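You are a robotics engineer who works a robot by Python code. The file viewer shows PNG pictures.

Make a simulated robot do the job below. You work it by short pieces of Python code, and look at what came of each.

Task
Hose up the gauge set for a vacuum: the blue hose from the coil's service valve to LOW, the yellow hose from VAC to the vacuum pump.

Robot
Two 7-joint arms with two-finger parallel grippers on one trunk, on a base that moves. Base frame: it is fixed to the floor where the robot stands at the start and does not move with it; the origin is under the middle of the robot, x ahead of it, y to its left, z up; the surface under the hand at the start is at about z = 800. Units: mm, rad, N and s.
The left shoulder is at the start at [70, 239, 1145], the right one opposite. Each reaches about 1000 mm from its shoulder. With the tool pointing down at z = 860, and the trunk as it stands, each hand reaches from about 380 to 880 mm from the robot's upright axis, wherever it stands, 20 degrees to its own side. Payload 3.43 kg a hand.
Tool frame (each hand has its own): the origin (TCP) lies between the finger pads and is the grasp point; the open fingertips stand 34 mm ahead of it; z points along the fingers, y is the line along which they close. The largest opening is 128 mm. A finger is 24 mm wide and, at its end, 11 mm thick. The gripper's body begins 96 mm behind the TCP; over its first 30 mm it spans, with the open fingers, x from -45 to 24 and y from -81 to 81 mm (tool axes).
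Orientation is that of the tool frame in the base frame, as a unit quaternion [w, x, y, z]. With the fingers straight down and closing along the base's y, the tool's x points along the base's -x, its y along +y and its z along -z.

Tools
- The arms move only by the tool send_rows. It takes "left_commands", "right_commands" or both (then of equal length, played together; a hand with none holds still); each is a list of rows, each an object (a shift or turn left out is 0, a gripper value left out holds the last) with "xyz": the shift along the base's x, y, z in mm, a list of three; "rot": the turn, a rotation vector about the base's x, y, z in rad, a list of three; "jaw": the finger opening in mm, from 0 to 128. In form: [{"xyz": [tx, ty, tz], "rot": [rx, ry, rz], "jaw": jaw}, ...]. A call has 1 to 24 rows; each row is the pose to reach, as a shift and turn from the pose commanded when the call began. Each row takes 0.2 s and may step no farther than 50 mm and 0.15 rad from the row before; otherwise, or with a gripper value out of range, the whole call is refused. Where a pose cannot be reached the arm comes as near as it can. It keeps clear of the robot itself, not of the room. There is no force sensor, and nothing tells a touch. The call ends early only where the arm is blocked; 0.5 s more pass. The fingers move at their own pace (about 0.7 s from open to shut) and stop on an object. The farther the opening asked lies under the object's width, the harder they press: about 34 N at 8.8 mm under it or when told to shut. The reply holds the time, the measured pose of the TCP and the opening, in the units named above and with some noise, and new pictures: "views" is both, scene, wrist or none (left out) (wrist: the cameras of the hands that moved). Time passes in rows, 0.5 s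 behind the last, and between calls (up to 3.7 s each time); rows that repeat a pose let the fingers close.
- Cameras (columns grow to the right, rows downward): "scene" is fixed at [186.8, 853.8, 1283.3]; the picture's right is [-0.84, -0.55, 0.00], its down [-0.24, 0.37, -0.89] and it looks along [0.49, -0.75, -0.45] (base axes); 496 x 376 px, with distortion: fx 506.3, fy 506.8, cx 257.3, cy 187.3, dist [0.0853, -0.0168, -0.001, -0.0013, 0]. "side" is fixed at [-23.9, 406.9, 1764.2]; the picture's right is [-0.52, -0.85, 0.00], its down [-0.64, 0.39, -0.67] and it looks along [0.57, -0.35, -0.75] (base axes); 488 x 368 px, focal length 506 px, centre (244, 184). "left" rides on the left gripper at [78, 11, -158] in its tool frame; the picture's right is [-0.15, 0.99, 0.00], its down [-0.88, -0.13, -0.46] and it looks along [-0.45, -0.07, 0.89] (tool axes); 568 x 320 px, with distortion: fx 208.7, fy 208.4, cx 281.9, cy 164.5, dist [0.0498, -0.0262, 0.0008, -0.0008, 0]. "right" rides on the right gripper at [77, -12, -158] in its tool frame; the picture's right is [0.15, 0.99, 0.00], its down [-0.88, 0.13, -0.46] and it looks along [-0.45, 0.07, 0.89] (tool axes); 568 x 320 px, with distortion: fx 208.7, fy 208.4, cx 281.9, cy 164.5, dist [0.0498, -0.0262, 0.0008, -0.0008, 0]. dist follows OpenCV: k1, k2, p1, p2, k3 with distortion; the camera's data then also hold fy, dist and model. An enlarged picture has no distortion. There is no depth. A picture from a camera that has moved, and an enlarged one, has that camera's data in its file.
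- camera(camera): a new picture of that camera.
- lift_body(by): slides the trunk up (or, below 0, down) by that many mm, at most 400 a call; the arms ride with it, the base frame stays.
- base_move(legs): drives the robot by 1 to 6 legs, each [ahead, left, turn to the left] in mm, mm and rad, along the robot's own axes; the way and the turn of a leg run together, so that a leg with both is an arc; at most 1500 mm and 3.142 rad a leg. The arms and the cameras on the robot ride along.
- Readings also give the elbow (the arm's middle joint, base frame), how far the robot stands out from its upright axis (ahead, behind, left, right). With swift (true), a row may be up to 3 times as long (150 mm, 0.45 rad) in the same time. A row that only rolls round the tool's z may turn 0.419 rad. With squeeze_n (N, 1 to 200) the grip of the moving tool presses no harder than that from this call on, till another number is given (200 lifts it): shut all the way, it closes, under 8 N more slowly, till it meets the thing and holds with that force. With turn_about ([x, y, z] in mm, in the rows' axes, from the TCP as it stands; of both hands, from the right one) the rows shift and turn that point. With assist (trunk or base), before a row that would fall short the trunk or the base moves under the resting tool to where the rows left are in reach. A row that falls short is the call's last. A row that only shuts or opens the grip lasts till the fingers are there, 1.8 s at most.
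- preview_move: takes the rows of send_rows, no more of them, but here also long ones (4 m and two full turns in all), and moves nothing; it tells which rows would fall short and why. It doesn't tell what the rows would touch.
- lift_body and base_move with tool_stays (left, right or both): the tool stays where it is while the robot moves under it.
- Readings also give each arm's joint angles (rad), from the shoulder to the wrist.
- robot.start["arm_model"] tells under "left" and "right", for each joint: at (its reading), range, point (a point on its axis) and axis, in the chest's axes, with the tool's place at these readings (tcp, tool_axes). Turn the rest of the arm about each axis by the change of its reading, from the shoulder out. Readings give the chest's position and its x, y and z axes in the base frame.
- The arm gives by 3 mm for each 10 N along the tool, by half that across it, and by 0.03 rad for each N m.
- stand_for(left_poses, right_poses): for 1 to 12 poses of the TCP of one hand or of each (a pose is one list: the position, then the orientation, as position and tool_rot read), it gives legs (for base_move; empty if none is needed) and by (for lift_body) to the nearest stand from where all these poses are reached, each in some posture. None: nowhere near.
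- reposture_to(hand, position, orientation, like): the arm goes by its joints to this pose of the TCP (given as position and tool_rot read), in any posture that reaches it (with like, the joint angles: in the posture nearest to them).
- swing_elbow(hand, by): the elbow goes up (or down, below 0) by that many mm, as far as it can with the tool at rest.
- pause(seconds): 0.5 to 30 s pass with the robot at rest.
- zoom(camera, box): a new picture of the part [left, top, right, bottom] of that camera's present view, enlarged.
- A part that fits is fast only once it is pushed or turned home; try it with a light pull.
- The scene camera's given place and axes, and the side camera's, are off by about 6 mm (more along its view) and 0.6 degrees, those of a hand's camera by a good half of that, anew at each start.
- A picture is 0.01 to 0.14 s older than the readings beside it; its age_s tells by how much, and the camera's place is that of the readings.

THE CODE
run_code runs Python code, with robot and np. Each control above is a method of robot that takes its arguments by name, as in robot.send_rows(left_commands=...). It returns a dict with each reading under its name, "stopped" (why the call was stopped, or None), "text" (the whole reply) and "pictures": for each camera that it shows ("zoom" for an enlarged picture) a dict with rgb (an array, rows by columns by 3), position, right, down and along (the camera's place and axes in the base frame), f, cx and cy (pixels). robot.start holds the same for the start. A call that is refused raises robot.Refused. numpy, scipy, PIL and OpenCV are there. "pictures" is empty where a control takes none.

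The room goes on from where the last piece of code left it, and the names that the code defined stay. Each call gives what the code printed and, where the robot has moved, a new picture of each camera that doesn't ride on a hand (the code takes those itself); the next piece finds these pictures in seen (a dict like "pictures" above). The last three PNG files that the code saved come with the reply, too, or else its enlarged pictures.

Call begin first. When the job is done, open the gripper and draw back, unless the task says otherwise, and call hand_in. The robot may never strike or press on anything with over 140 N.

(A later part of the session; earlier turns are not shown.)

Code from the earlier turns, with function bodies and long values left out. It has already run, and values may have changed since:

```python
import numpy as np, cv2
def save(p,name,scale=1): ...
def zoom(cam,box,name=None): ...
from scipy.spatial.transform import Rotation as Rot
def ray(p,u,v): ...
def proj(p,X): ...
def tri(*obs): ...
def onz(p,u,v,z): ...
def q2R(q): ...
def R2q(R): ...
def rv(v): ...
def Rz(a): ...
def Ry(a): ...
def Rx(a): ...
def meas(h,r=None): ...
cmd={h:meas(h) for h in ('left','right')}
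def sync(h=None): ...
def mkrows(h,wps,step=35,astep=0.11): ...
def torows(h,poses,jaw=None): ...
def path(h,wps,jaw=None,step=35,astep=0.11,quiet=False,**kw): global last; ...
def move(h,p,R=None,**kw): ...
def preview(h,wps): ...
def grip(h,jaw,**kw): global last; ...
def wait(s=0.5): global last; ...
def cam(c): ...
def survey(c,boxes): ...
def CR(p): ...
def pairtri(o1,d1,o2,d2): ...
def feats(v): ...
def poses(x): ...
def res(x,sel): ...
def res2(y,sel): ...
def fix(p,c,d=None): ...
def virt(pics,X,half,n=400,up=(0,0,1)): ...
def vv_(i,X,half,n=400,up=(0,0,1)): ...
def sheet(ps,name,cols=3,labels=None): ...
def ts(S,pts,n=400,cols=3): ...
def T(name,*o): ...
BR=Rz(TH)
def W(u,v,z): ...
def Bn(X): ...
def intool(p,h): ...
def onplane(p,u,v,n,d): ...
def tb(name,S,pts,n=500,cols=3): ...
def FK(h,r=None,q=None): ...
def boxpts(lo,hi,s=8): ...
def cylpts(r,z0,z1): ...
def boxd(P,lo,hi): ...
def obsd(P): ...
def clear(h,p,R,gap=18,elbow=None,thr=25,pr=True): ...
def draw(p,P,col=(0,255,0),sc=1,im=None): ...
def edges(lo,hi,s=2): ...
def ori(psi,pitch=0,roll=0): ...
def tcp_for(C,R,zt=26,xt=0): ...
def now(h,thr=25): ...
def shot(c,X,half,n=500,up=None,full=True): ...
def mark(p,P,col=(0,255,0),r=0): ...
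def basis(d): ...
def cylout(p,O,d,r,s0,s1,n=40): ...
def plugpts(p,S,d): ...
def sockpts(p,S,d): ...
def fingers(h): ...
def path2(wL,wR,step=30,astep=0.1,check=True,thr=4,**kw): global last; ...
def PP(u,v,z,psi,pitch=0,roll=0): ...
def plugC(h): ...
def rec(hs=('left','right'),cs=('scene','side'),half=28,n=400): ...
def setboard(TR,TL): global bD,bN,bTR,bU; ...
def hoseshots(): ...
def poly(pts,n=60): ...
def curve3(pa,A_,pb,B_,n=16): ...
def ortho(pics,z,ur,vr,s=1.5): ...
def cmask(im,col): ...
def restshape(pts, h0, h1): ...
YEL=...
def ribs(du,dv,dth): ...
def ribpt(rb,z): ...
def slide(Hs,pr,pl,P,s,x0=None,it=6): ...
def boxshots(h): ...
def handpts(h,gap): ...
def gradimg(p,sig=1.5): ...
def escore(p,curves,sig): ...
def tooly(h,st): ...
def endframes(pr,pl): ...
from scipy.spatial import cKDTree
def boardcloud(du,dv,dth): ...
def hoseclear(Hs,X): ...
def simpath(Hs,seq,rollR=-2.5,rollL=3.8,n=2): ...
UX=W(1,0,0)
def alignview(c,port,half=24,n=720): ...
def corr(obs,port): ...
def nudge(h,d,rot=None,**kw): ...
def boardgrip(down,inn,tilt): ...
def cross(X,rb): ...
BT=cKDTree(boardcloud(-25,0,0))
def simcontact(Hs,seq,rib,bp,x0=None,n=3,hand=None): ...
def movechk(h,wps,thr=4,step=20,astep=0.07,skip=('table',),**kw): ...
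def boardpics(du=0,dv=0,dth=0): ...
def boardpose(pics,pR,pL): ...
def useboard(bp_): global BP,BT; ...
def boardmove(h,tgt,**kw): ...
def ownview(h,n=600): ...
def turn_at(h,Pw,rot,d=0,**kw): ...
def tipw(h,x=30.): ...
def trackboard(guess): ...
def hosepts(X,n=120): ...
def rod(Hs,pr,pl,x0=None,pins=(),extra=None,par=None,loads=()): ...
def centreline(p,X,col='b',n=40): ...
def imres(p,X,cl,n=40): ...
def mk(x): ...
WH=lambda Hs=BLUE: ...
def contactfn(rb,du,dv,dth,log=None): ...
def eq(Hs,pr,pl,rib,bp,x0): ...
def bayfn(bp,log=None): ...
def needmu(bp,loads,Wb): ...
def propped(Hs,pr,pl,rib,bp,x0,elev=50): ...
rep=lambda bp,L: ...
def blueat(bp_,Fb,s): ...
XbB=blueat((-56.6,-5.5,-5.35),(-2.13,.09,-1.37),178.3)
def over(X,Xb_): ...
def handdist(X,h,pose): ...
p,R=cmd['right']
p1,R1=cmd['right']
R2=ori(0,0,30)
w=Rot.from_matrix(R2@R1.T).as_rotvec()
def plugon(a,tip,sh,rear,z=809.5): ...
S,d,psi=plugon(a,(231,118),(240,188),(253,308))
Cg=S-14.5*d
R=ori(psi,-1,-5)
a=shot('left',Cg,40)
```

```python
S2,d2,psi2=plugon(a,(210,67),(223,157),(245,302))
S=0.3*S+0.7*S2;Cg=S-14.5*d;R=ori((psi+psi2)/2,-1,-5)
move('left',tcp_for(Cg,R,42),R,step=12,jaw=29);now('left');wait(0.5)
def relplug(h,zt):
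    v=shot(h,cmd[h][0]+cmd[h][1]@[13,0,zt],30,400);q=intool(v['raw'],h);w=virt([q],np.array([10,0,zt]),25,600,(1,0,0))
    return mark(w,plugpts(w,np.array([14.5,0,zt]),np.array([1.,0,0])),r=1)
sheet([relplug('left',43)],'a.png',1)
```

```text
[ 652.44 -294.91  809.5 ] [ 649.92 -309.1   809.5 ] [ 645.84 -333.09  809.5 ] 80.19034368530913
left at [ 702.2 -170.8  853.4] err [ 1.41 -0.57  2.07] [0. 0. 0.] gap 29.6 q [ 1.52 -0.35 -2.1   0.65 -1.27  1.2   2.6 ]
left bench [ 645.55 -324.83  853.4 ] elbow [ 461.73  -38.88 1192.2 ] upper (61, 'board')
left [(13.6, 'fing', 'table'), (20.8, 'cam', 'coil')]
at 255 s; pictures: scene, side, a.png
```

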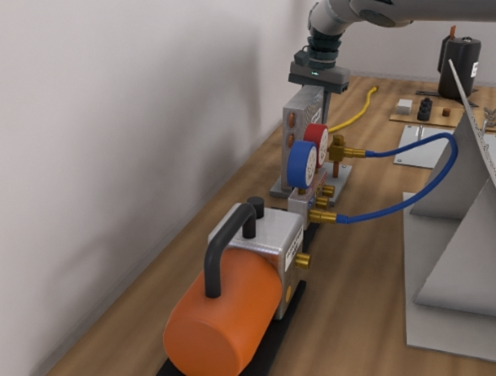

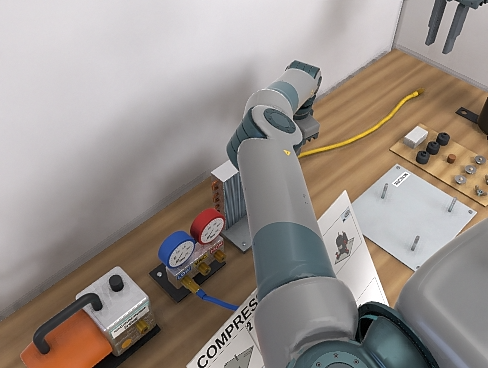

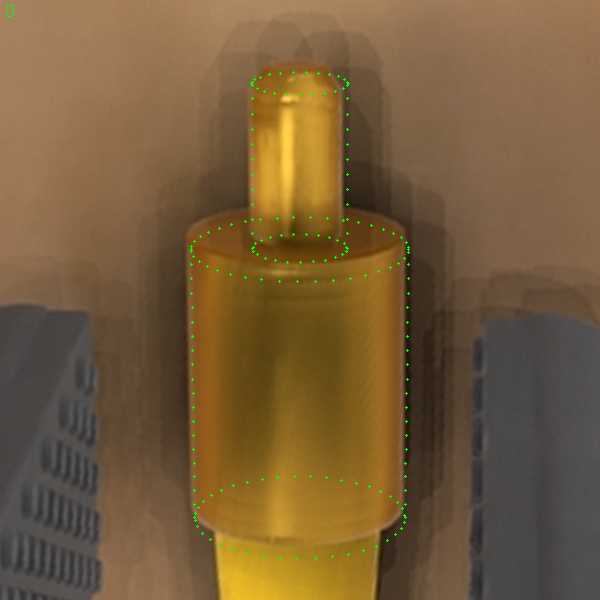

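```python
move('left',tcp_for(Cg+d*0.5,R,26.7),R,step=5);now('left')
grip('left',0,squeeze_n=200)
o1=ownview('left',500)
p,R=cmd['left'];move('left',p+W(3,0,25),R,step=8);o2=ownview('left',500)
sheet([o1,o2],'a.png',2)
```

```text
left at [ 704.5 -170.6  836.2] err [ 2.43 -1.21  0.11] [0. 0. 0.] gap 29.6 q [ 1.48 -0.36 -2.11  0.59 -1.28  1.19  2.57]
left bench [ 647.84 -325.16  836.2 ] elbow [ 458.18  -42.27 1177.1 ] upper (50, 'board')
left [(-3.6, 'fing', 'table'), (14.7, 'cam', 'coil'), (14.8, 'cam', 'coilbends')]
left gap 16.3 None
left at [ 707.1 -170.1  861.8] err [ 2.11 -1.39  0.71] [0.01 0.   0.  ] gap 16.3 q [ 1.53 -0.35 -2.09  0.62 -1.26  1.22  2.58]
at 259 s; pictures: scene, side, a.png
```

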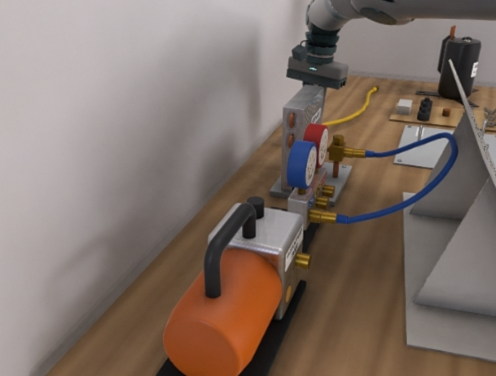

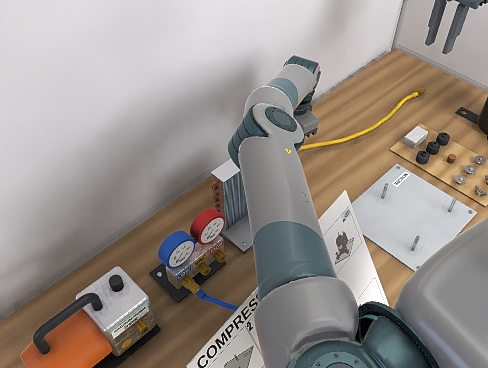

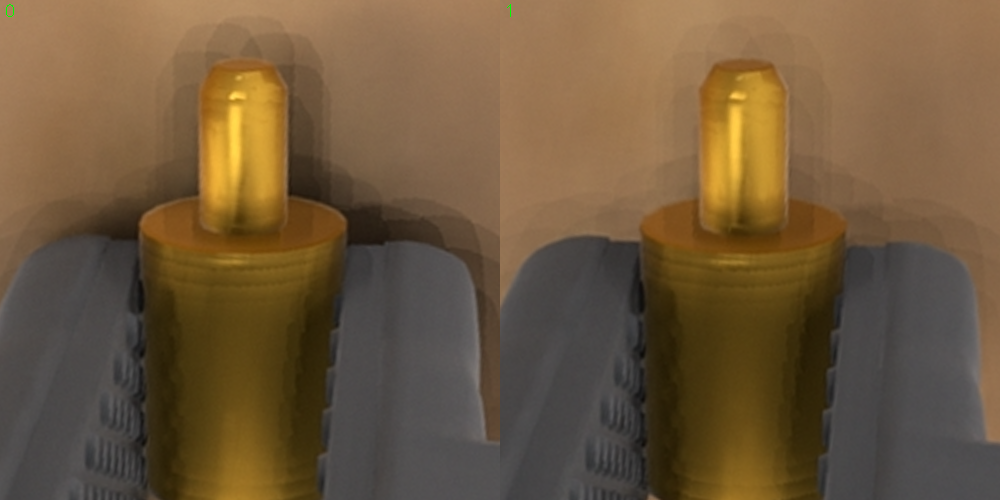

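```python
movechk('left',[PP(655,-322,905,81,-1,-4),PP(676,-245,905,82,-1,-3),PP(688,-85,905,82,-1,-2)],step=15);now('left');wait(0.5)
R=ori(-95);move('right',W(590,-600,1050),R);now('right');wait(0.5)
a=shot('right',W(600,-600,810),110,600);sheet([a],'a.png',1);save(a['F'],'b.png',2)
```

```text
left min clearance (12.7, 'fing', 'coil')
left at [690.4  72.  935.6] err [1.89 0.15 2.62] [ 0.01  0.   -0.  ] gap 16.3 q [ 1.8   0.24 -2.12  1.39 -1.28  1.14  2.69]
left bench [688.84 -85.63 935.6 ] elbow [ 546.73  196.92 1304.  ] upper (121, 'board')
left [(17.8, 'body', 'wall'), (24.4, 'fing', 'coil')]
right at [ 710.4 -454.2 1049.2] err [ 0.24 -2.79 -0.8 ] [-0.  0. -0.] gap 36.1 q [ 1.79  0.83 -1.81  1.19 -1.41  1.55  1.77]
right bench [ 589.6  -602.78 1049.2 ] elbow [ 246.28 -606.61 1291.  ] upper (224, 'comp')
right [(113.0, 'body', 'wall')]
at 266 s; pictures: scene, side, a.png, b.png
```

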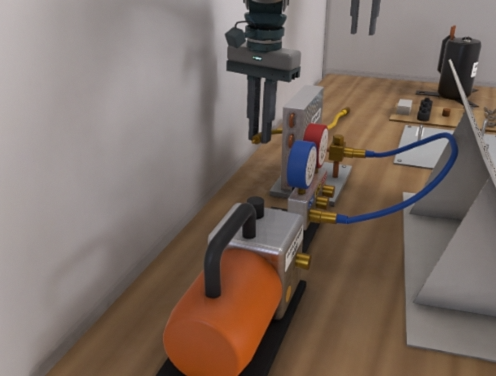

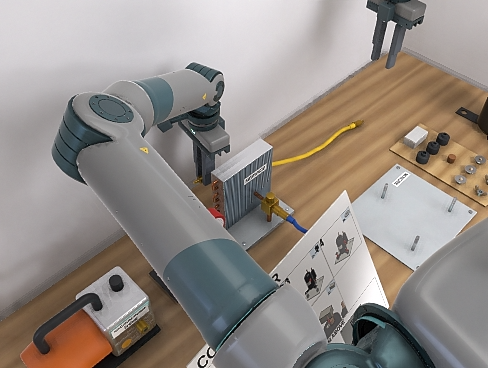

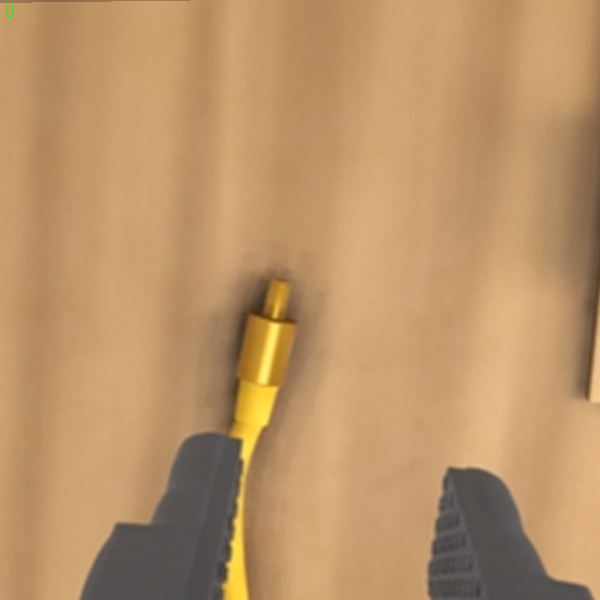

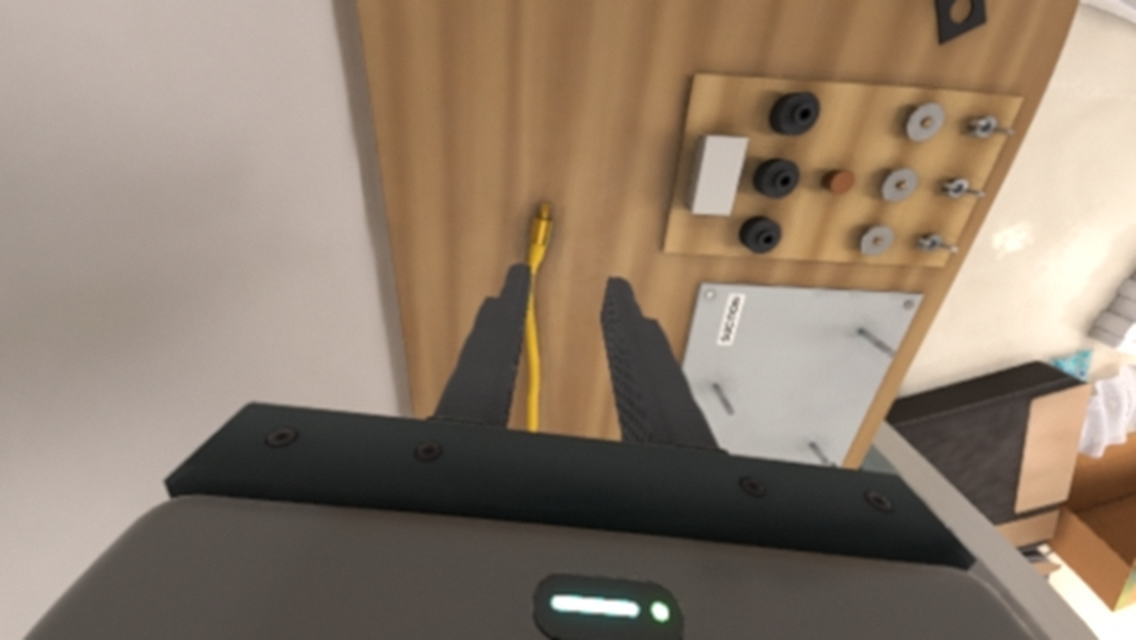

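```python
S,d,psi=plugon(a,(279,281),(272,319),(259,381))
Cg=S-14.5*d;R=ori(psi,0,3)
move('right',tcp_for(Cg,R,80),R,step=25,jaw=32);now('right');wait(0.5)
a=shot('right',Cg,40);b=shot('side',Cg,40);c=shot('scene',Cg,40)
sheet([mark(x_,plugpts(x_,S,d)) for x_ in (a,b,c)],'a.png',3)
```

```text
[ 607.84 -606.4   809.5 ] [ 609.77 -592.03  809.5 ] [ 613.56 -568.11  809.5 ] -98.5017472842948
right at [ 722.7 -428.8  888. ] err [ 0.4  -3.74 -1.39] [-0. -0. -0.] gap 31.9 q [ 1.57  0.79 -1.86  1.21 -1.49  1.25  1.9 ]
right bench [ 607.31 -580.81  888.  ] elbow [ 265.28 -598.59 1213.2 ] upper (168, 'comp')
right [(49.1, 'fing', 'table')]
at 269 s; pictures: scene, side, a.png
```

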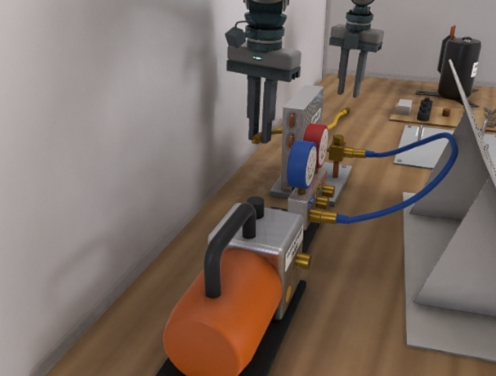

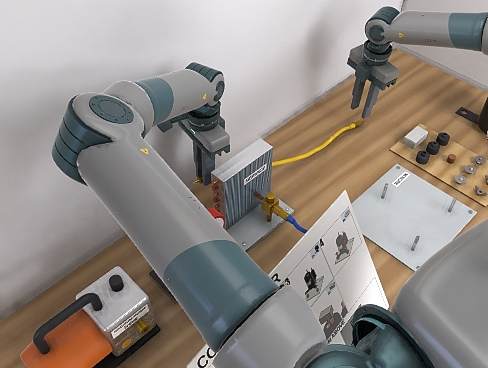

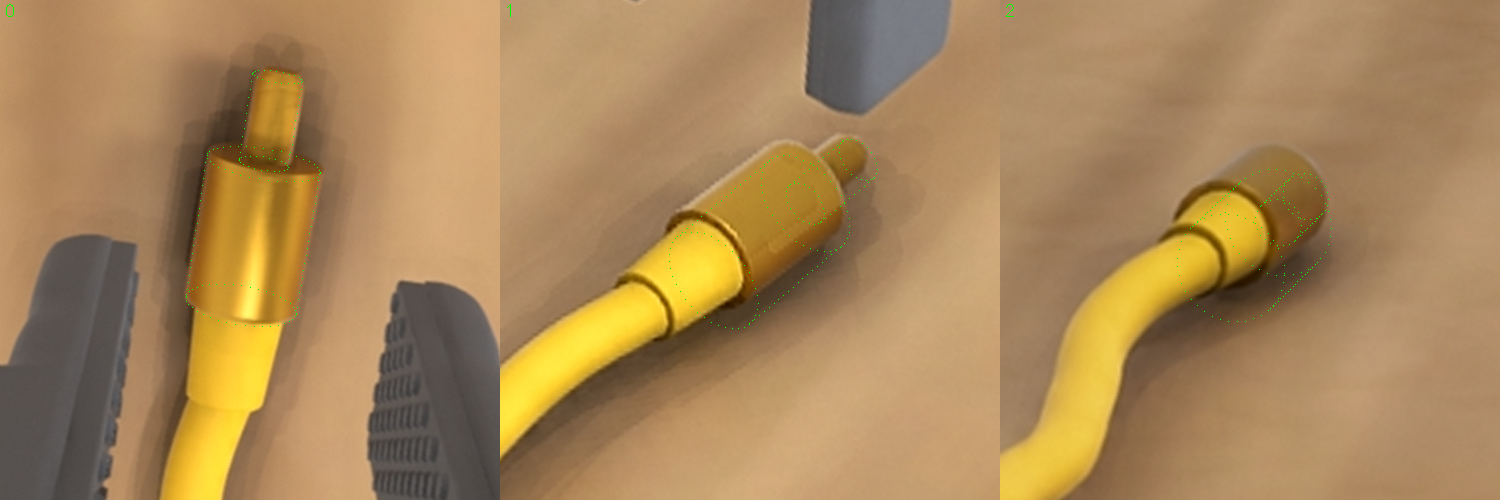

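```python
R=ori(psi,4.5,2);Cg=S-14.5*d+W(0,0,1.2)
move('right',tcp_for(Cg,R,42)+W(0,2.5,0),R,step=12);wait(0.5);now('right')
sheet([relplug('right',42)],'a.png',1)
```

```text
right at [ 724.5 -427.9  852.4] err [-0.22 -2.2  -0.15] [-0.  0. -0.] gap 31.9 q [ 1.49  0.78 -1.82  1.1  -1.42  1.21  1.8 ]
right bench [ 609.25 -580.43  852.3 ] elbow [ 270.73 -591.03 1189.2 ] upper (152, 'comp')
right [(13.1, 'fing', 'table')]
at 271 s; pictures: scene, side, a.png
```

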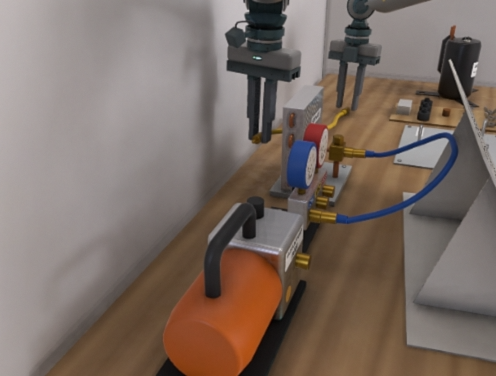

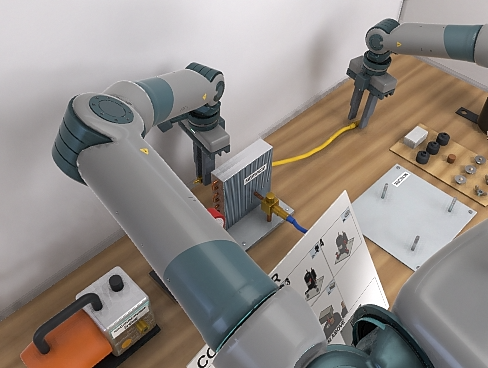

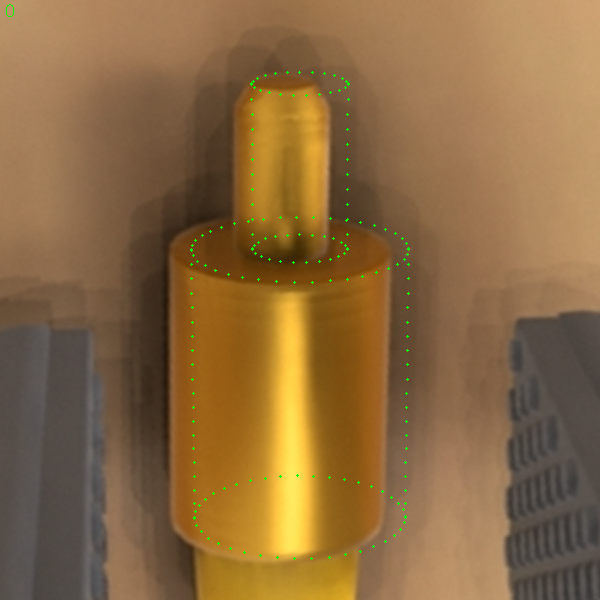

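```python
p,R=cmd['right'];move('right',p+R@np.array([-0.2,-1.5,15]),R,step=5)
grip('right',0,squeeze_n=200);o1=ownview('right',500)
path2([PP(685,-85,960,82,-1,-2),PP(670,-85,1040,86),PP(640,-85,1130,90)],[PP(612,-570,900,-98,2,2),PP(620,-565,1020,-94),PP(620,-565,1130,-90)],step=20);wait(0.5)
now('left');now('right')
st=rec();sheet([o1,ownview('right',500),ownview('left',500)],'a.png',3)
```

```text
right at [ 727.  -426.4  837.5] err [ 0.38 -2.24 -0.17] [-0.  0. -0.] gap 31.9 q [ 1.46  0.76 -1.82  1.08 -1.42  1.19  1.78]
right gap 16.5 None
left min clearance (20.1, 'body', 'wall')
right min clearance (65.0, 'fing', 'studs')
left [ 640.34  -84.97 1159.9 ] err [0.33 0.1  1.9 ] [4.05 1.89 0.6 ] gap 16.3 [ 2.11  0.29 -1.97  1.45 -1.03  1.43  2.81]
right [ 620.51 -568.16 1156.5 ] err [ 1.21 -2.96 -1.5 ] [-2.49 -3.13  0.6 ] gap 16.5 [ 1.92  0.69 -1.76  1.04 -1.37  1.72  1.68]
left bench [ 640.44  -84.99 1160.  ] elbow [ 497.4   226.82 1426.7 ] upper (159, 'board')
left [(64.2, 'body', 'wall')]
right bench [ 620.72 -568.1  1156.9 ] elbow [ 282.96 -566.14 1337.6 ] upper (286, 'comp')
right [(84.5, 'body', 'wall')]
at 277 s; pictures: scene, side, a.png
```

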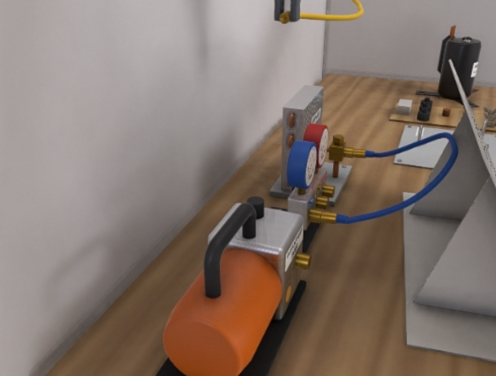

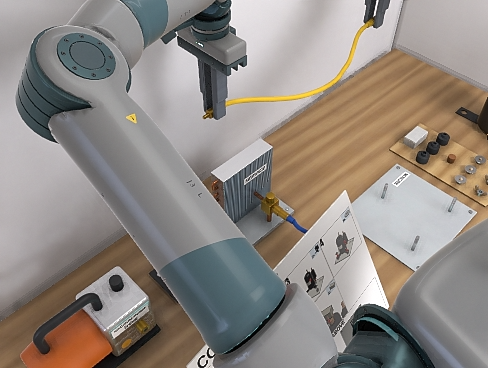

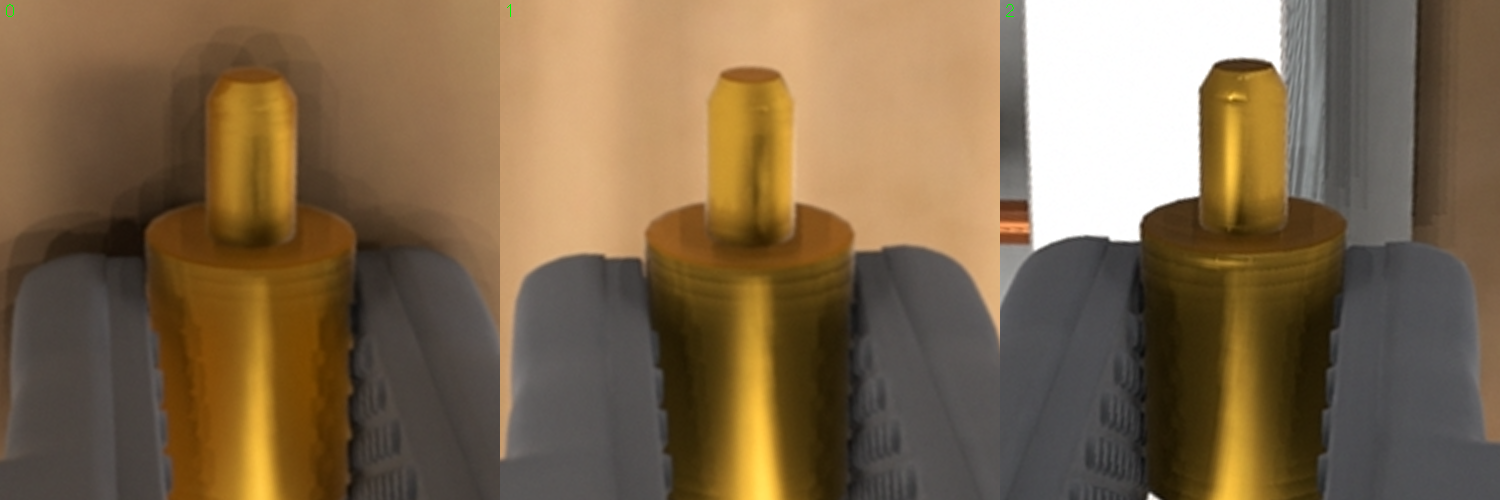

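```python
YO=(np.array([0,0,0,0,0,-2.]),np.array([0,0,0,0,1,5.]))
def simY(seq,n=2,Xb_=None,x0=None):
    prev=None;Xb_=XbB if Xb_ is None else Xb_
    for pr,pl in seq:
        pr=np.array(pr,float);pl=np.array(pl,float)
        for t in ([1] if prev is None else np.arange(1,n+1)/n):
            a_=pr if prev is None else prev[0]+(pr-prev[0])*t;b_=pl if prev is None else prev[1]+(pl-prev[1])*t
            X,x0,_=rod(YEL,a_+YO[0],b_+YO[1],x0);Y=Bn(hosepts(X,150))
            hp=lambda h,ps:(lambda p,R:np.vstack(list(handpts(h,18).values()))@R.T+p)(*PP(*ps))
            hh=cKDTree(hp('left',b_)).query(hp('right',a_))[0].min()
            print(a_.round(0),b_.round(0),'blue',over(X,Xb_),'board',round(BT.query(Y)[0].min()-7),hoseclear(YEL,X)[2],'Rhand',handdist(X,'right',a_),'hands',round(hh),'chord',round(np.linalg.norm(X[-1]-X[0])),clear('right',*PP(*a_),18,pr=False)[0],clear('left',*PP(*b_),18,pr=False)[0])
        prev=(pr,pl)
    return X,x0
seqY=[((620,-565,1130,-90,0,0),(640,-85,1130,90,0,0)),((560,-90,1130,-60,0,0),(580,360,1150,80,0,0)),((510,30,1070,-25,0,0),(570,400,1200,75,0,0)),((490,60,960,-8,0,0),(560,345,1225,70,6,0)),((483,64,872,0,0,0),(555,260,1215,62,12,0))]
Xy,xy=simY(seqY,3)
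```

```text
[ 620. -565. 1130.  -90.    0.    0.] [ 640.  -85. 1130.   90.    0.    0.] blue 254.9 board 210 (121, 'coil') Rhand 65 hands 377 chord 423 (85.0, 'body', 'wall') (65.0, 'body', 'wall')
[ 600. -407. 1130.  -80.    0.    0.] [ 620.   63. 1137.   87.    0.    0.] blue 211.4 board 142 (131, 'gauges') Rhand 66 hands 367 chord 414 (101.7, 'body', 'wall') (83.7, 'body', 'wall')
[ 580. -248. 1130.  -70.    0.    0.] [ 600.  212. 1143.   83.    0.    0.] blue 189.4 board 124 (125, 'gauges') Rhand 67 hands 357 chord 406 (120.6, 'cam', 'wall') (102.6, 'body', 'wall')
[ 560.  -90. 1130.  -60.    0.    0.] [ 580.  360. 1150.   80.    0.    0.] blue 194.5 board 115 (128, 'gauges') Rhand 67 hands 345 chord 399 (126.4, 'cam', 'wall') (121.7, 'body', 'wall')
[ 543.  -50. 1110.  -48.    0.    0.] [ 577.  373. 1167.   78.    0.    0.] blue 177.6 board 92 (113, 'gauges') Rhand 67 hands 310 chord 381 (113.1, 'fing', 'gauges') (124.7, 'body', 'wall')
[ 527.  -10. 1090.  -37.    0.    0.] [ 573.  387. 1183.   77.    0.    0.] blue 164.6 board 74 (101, 'gauges') Rhand 66 hands 283 chord 370 (92.0, 'fing', 'gauges') (127.8, 'body', 'wall')
[ 510.   30. 1070.  -25.    0.    0.] [ 570.  400. 1200.   75.    0.    0.] blue 153.2 board 58 (95, 'gauges') Rhand 64 hands 269 chord 364 (72.2, 'fing', 'gauges') (130.9, 'body', 'wall')
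[ 503.   40. 1033.  -19.    0.    0.] [ 567.  382. 1208.   73.    2.    0.] blue 125.7 board 44 (77, 'gauges') Rhand 62 hands 253 chord 362 (37.9, 'fing', 'gauges') (132.4, 'body', 'wall')
[497.  50. 997. -14.   0.   0.] [ 563.  363. 1217.   72.    4.    0.] blue 97.8 board 38 (73, 'gauges') Rhand 59 hands 233 chord 367 (21.9, 'fing', 'gauges') (133.6, 'body', 'wall')
[490.  60. 960.  -8.   0.   0.] [ 560.  345. 1225.   70.    6.    0.] blue 68.3 board 40 (80, 'gauges') Rhand 55 hands 224 chord 380 (29.5, 'fing', 'gauges') (133.7, 'cam', 'wall')
[488.  61. 931.  -5.   0.   0.] [ 558.  317. 1222.   67.    8.    0.] blue 43.9 board 41 (83, 'gauges') Rhand 53 hands 199 chord 383 (33.0, 'fing', 'gauges') (127.9, 'cam', 'wall')
[485.  63. 901.  -3.   0.   0.] [ 557.  288. 1218.   65.   10.    0.] blue 20.6 board 45 (71, 'pVAC') Rhand 50 hands 170 chord 389 (22.1, 'fing', 'pVAC') (121.7, 'cam', 'wall')
[483.  64. 872.   0.   0.   0.] [ 555.  260. 1215.   62.   12.    0.] blue 3.3 board 54 (68, 'pVAC') Rhand 41 hands 144 chord 399 (20.5, 'fing', 'pVAC') (115.3, 'cam', 'wall')
at 277 s; pictures: none, as the robot has not moved
```

```python
last=robot.lift_body(by=55,tool_stays='both');print(last['stopped'],Bn(meas('left')[0]),Bn(meas('right')[0]));sync()
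path2([PP(*s[1]) for s in seqY[1:3]],[PP(*s[0]) for s in seqY[1:3]],step=28,astep=0.09);now('left');now('right')
path2([PP(*seqY[3][1])],[PP(*seqY[3][0])],step=20,astep=0.07);wait(0.5);now('left');now('right')
sc=shot('scene',W(430,60,980),190,750);sheet([sc],'a.png',1);save(fix(cam('right'),'right'),'b.png',2)
```

```text
None [ 642.    -84.43 1158.9 ] [ 621.84 -568.16 1156.6 ]
left min clearance (66.1, 'body', 'wall')
right min clearance (72.2, 'fing', 'gauges')
left [ 569.93  398.58 1227.8 ] err [ 0.25 -1.39 -0.2 ] [ 4.27  1.34 -5.39] gap 16.3 [ 2.48  1.33 -2.12  1.87 -1.28  1.83  2.06]
right [ 507.89   29.67 1099.5 ] err [-1.98 -0.8   1.5 ] [-1.78  2.2  -7.71] gap 16.5 [ 1.78 -0.03 -1.65  1.67 -1.37  1.46  1.9 ]
left bench [ 569.93  398.58 1227.8 ] elbow [ 304.65  593.88 1371.8 ] upper (208, 'board')
left [(130.9, 'body', 'wall')]
right bench [ 507.89   29.67 1099.5 ] elbow [ 432.1  -300.24 1366.2 ] upper (232, 'board')
right [(73.9, 'fing', 'gauges')]
left min clearance (131.6, 'body', 'wall')
right min clearance (22.1, 'fing', 'gauges')
left [ 560.57  347.07 1253.  ] err [-0.27 -0.76  0.15] [-3.09 -0.6  -1.81] gap 16.3 [ 2.47  1.26 -2.08  1.87 -1.13  1.78  2.06]
right [487.09  61.28 988.7 ] err [-3.13  0.59  0.7 ] [-0.18  4.   -3.93] gap 16.5 [ 1.64 -0.11 -1.78  1.68 -1.53  1.35  1.7 ]
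left bench [ 560.49  347.19 1253.1 ] elbow [ 319.01  585.83 1393.1 ] upper (207, 'board')
left [(134.0, 'cam', 'wall')]
right bench [487.59  61.68 988.6 ] elbow [ 444.08 -268.01 1300.5 ] upper (176, 'board')
right [(31.9, 'fing', 'gauges')]
at 288 s; pictures: scene, side, a.png, b.png
```

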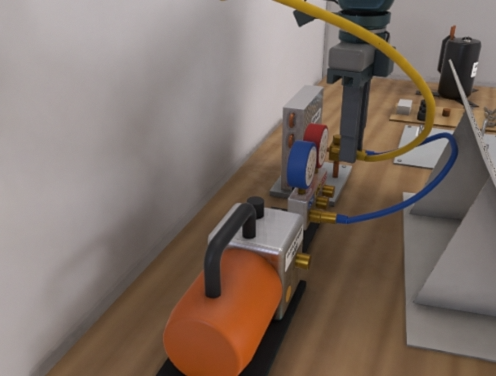

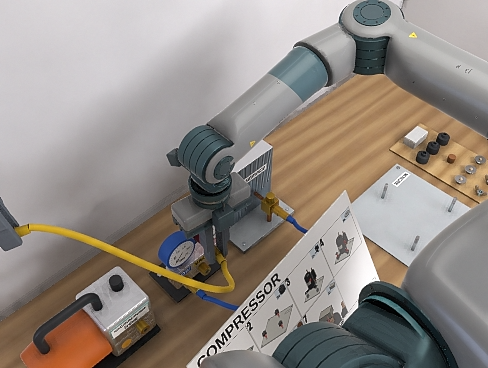

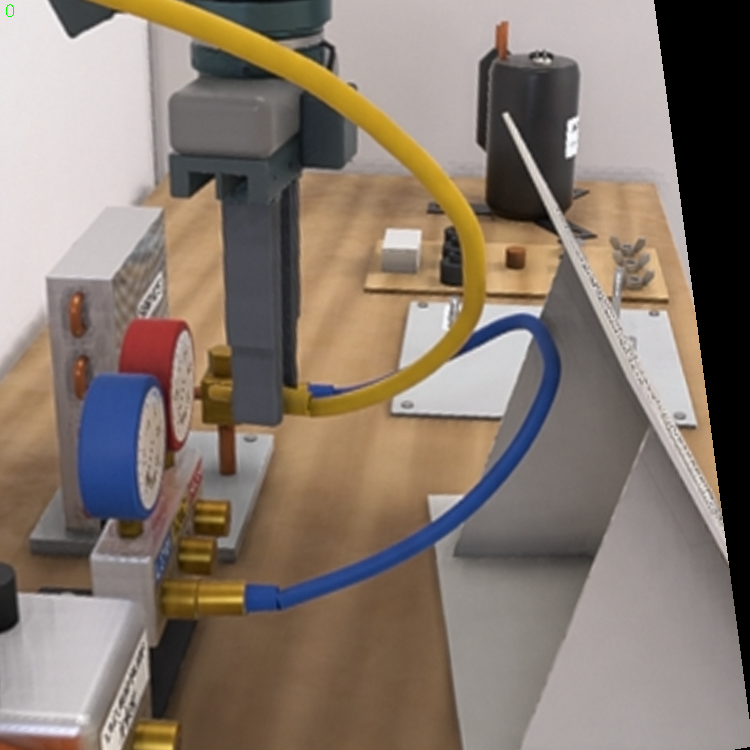

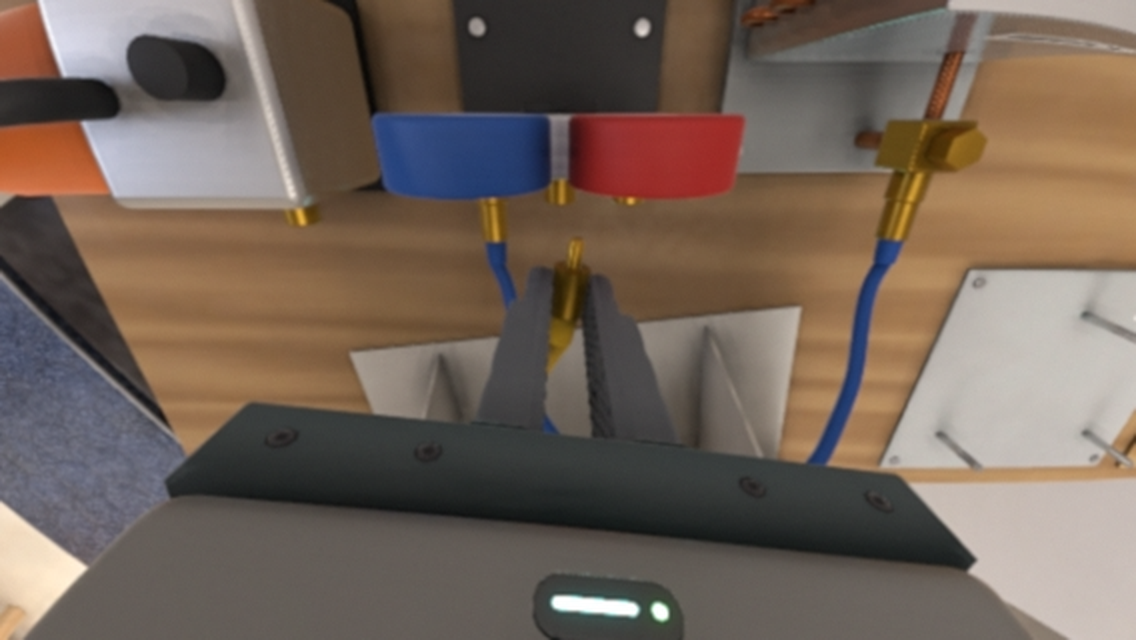

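```python
path2([PP(557,280,1220,64,10)],[PP(484,63.5,895,-2,0,3)],step=12,astep=0.05);wait(0.5)
s1=shot('scene',W(440,70,910),90,600);d1=shot('side',W(440,70,910),90,600)
path2([PP(555,255,1218,62,12)],[PP(483.5,64.3,869.5,0,0,4)],step=6,astep=0.05);wait(1)
s2=shot('scene',W(440,70,910),90,600);d2=shot('side',W(440,70,910),90,600)
sheet([s1,d1,s2,d2],'b.png',2)
a=alignview('right','VAC');c=alignview('scene','VAC');sheet([a,c],'a.png',2);trackboard(BP)
```

```text
left min clearance (120.1, 'cam', 'wall')
right min clearance (20.6, 'fing', 'pVAC')
left [ 557.95  283.93 1246.9 ] err [-1.05 -0.69 -0.67] [-4.87  1.05  4.26] gap 16.3 [ 2.42  1.18 -2.08  1.9  -1.03  1.66  2.05]
right [480.55  63.61 923.2 ] err [-3.67  0.77  0.24] [-2.2   0.82 -2.27] gap 16.4 [ 1.53 -0.1  -1.85  1.68 -1.65  1.25  1.6 ]
left min clearance (115.3, 'cam', 'wall')
right min clearance (19.5, 'fing', 'pVAC')
left [ 556.65  261.03 1244.6 ] err [-1.25  0.63 -0.79] [-2.64 -4.09  1.94] gap 16.3 [ 2.39  1.15 -2.06  1.92 -1.    1.62  2.05]
right [481.03  63.91 899.3 ] err [-2.76  0.97  1.87] [-3.37 -0.07 -6.92] gap 16.4 [ 1.49 -0.09 -1.88  1.67 -1.69  1.21  1.57]
tracked [-56.61  -5.49  -5.35]
at 294 s; pictures: scene, side, b.png, a.png
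```

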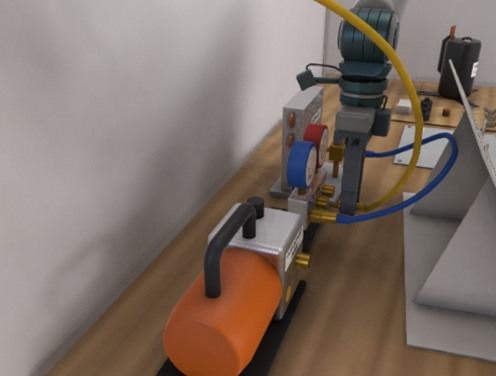

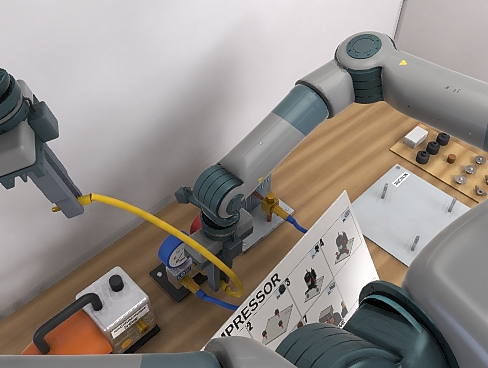

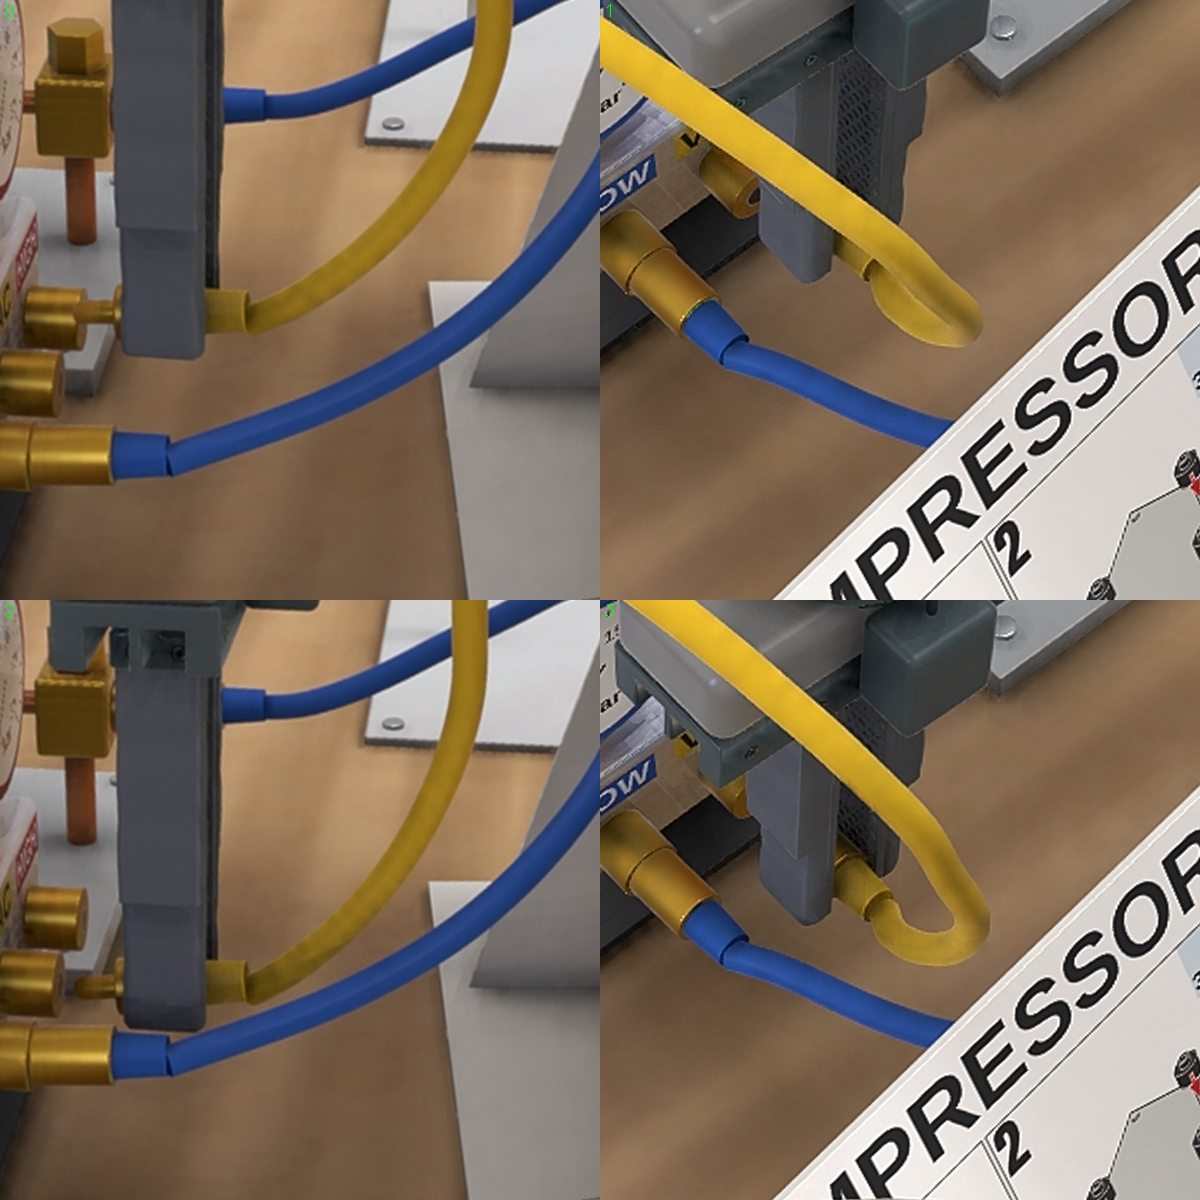

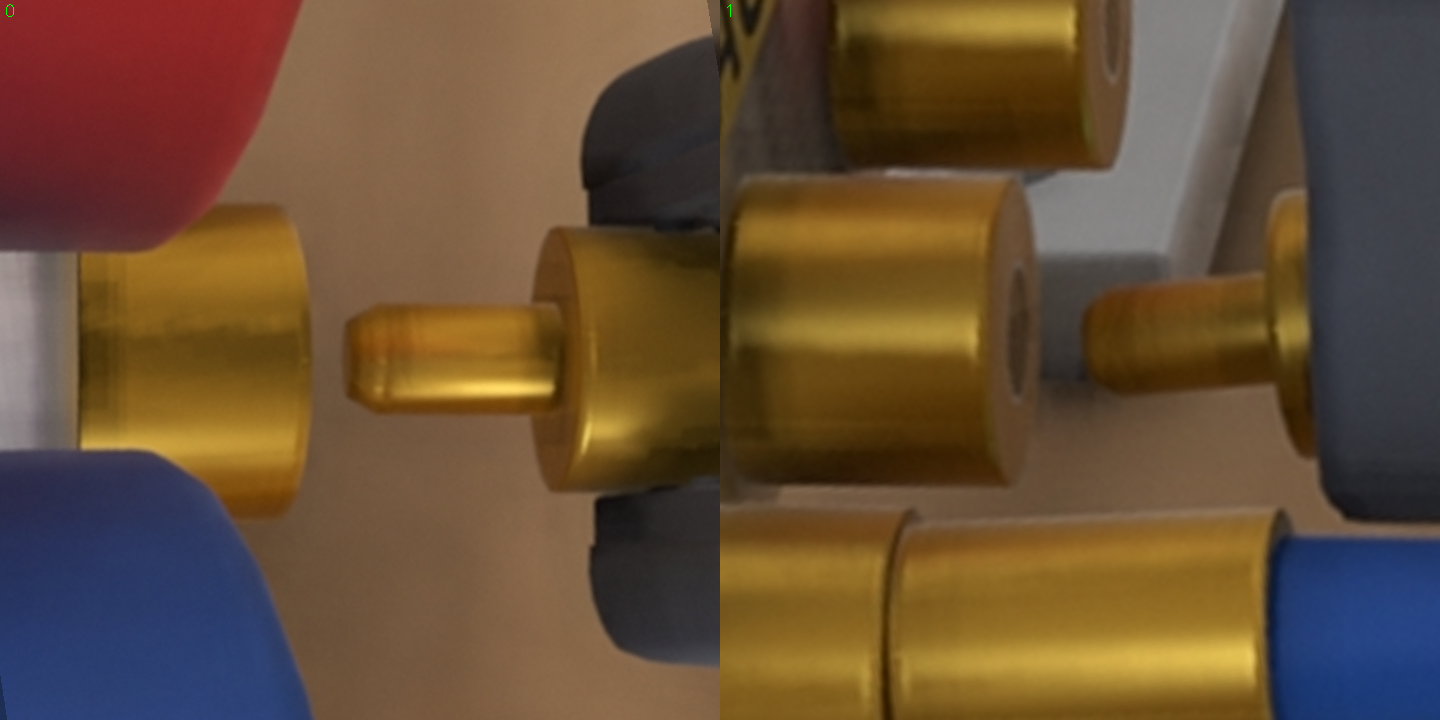

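```python
d=corr([(a,2.5),(c,-11.5)],'VAC')
turn_at('right',tipw('right',28.5),BR@Ry(-5.2)@BR.T,d+UX*1,astep=0.02);wait(0.7)
a=alignview('right','VAC');c=alignview('scene','VAC');sheet([a,c],'a.png',2);now('right');
```

```text
shift v,z [0.17 0.98]
right at [453.2 171.  897.6] err [-2.39  1.31  1.89] [-0.  0. -0.] gap 16.4 q [ 1.5  -0.09 -1.9   1.73 -1.8   1.2   1.67]
right bench [479.98  64.26 897.7 ] elbow [ 441.43 -274.58 1236.9 ] upper (137, 'board')
right [(20.6, 'fing', 'pVAC'), (24.0, 'fing', 'pLOW')]
at 296 s; pictures: scene, side, a.png
```

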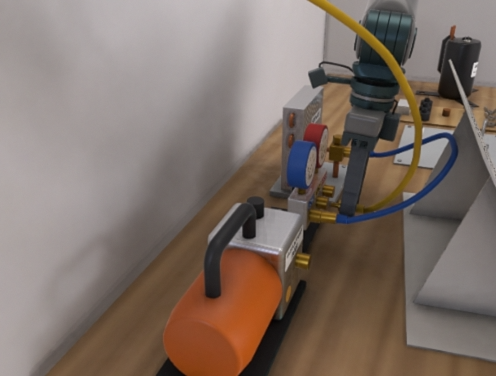

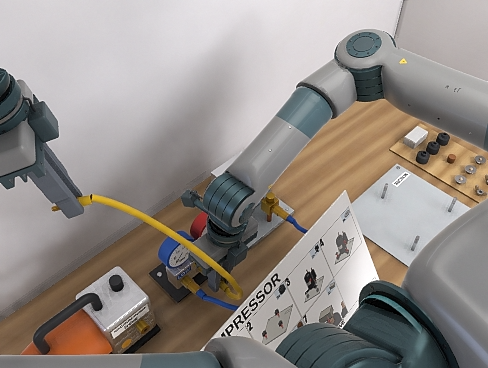

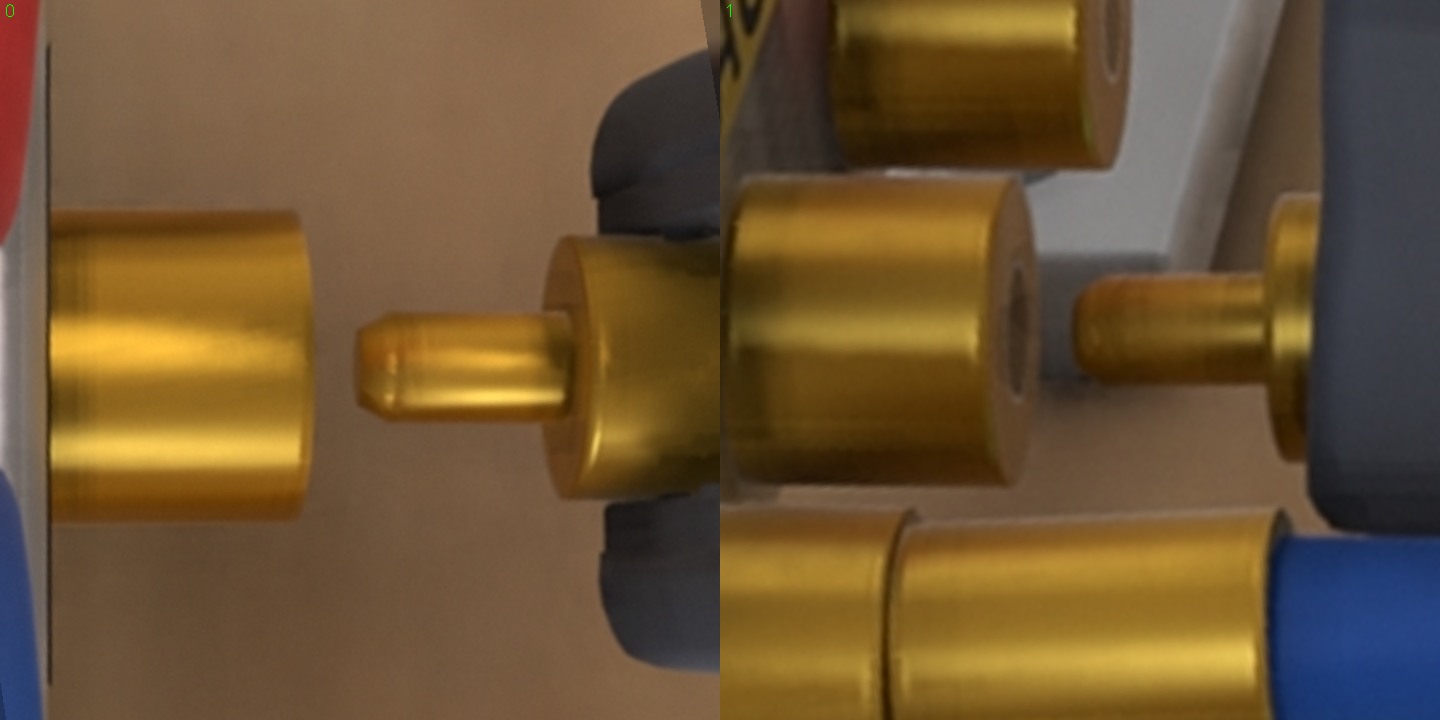

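```python
pre=cmd['right'][0].copy()
move('right',pre+UX*11,step=1.5);wait(0.5)
a=alignview('right','VAC',24,600);c=alignview('scene','VAC',24,600);sheet([a,c],'a.png',2)
```

```text
right at [464.6 172.1 896.8] err [-1.71 -0.07  1.09] [-0.    0.   -0.01] gap 16.4 q [ 1.5  -0.1  -1.9   1.7  -1.78  1.2   1.63]
at 299 s; pictures: scene, side, a.png
```

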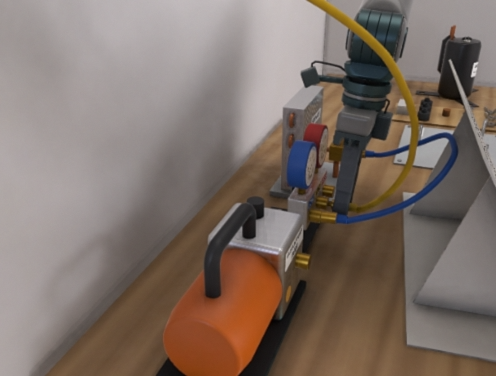

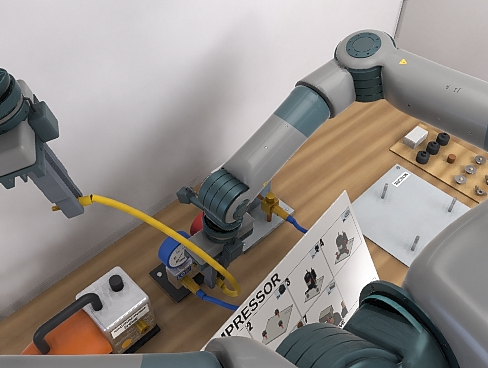

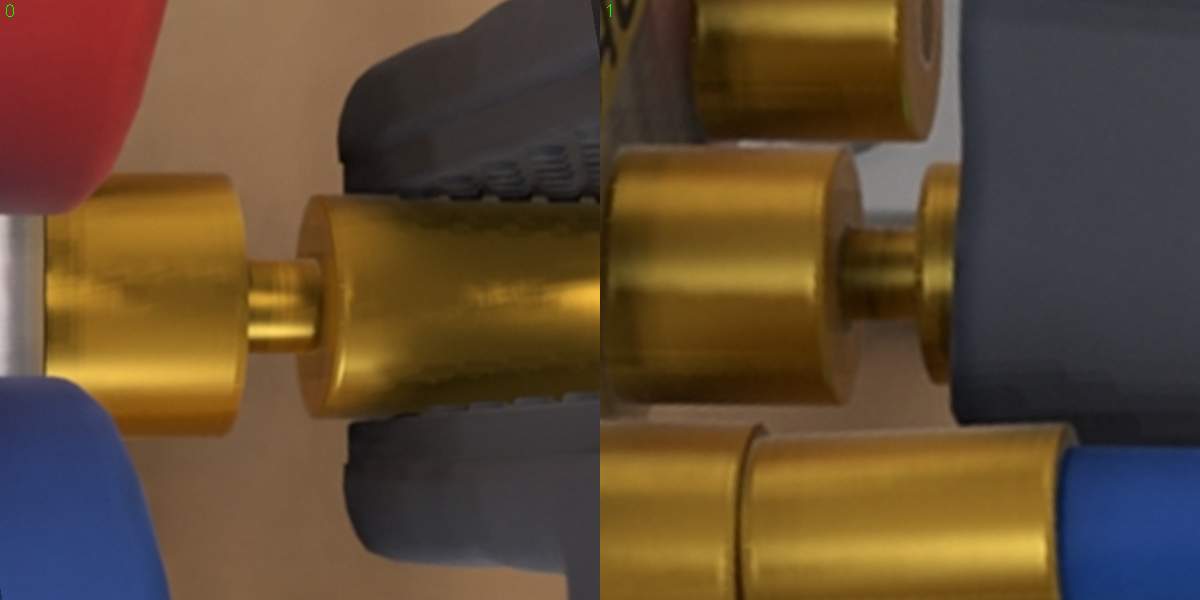

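```python
move('right',pre+UX*21,step=1.2);wait(0.5)
a=alignview('right','VAC',24,500);c=alignview('scene','VAC',24,500)
move('right',pre+UX*15.8,step=1);wait(0.5)
a1=alignview('right','VAC',24,500);c1=alignview('scene','VAC',24,500)
move('right',pre+UX*18.3,step=1)
sheet([a,c,a1,c1],'a.png',2)
```

```text
right at [470.8 173.4 896.2] err [-5.25 -1.03  0.49] [-0.    0.01 -0.01] gap 16.4 q [ 1.5  -0.1  -1.9   1.67 -1.77  1.2   1.6 ]
right at [470.5 173.3 896. ] err [-0.48  0.05  0.29] [-0.    0.   -0.01] gap 16.4 q [ 1.5  -0.1  -1.9   1.68 -1.78  1.19  1.62]
right at [470.6 173.3 896. ] err [-2.82 -0.52  0.29] [-0.    0.   -0.01] gap 16.4 q [ 1.5  -0.1  -1.9   1.68 -1.78  1.19  1.61]
at 304 s; pictures: scene, side, a.png
```

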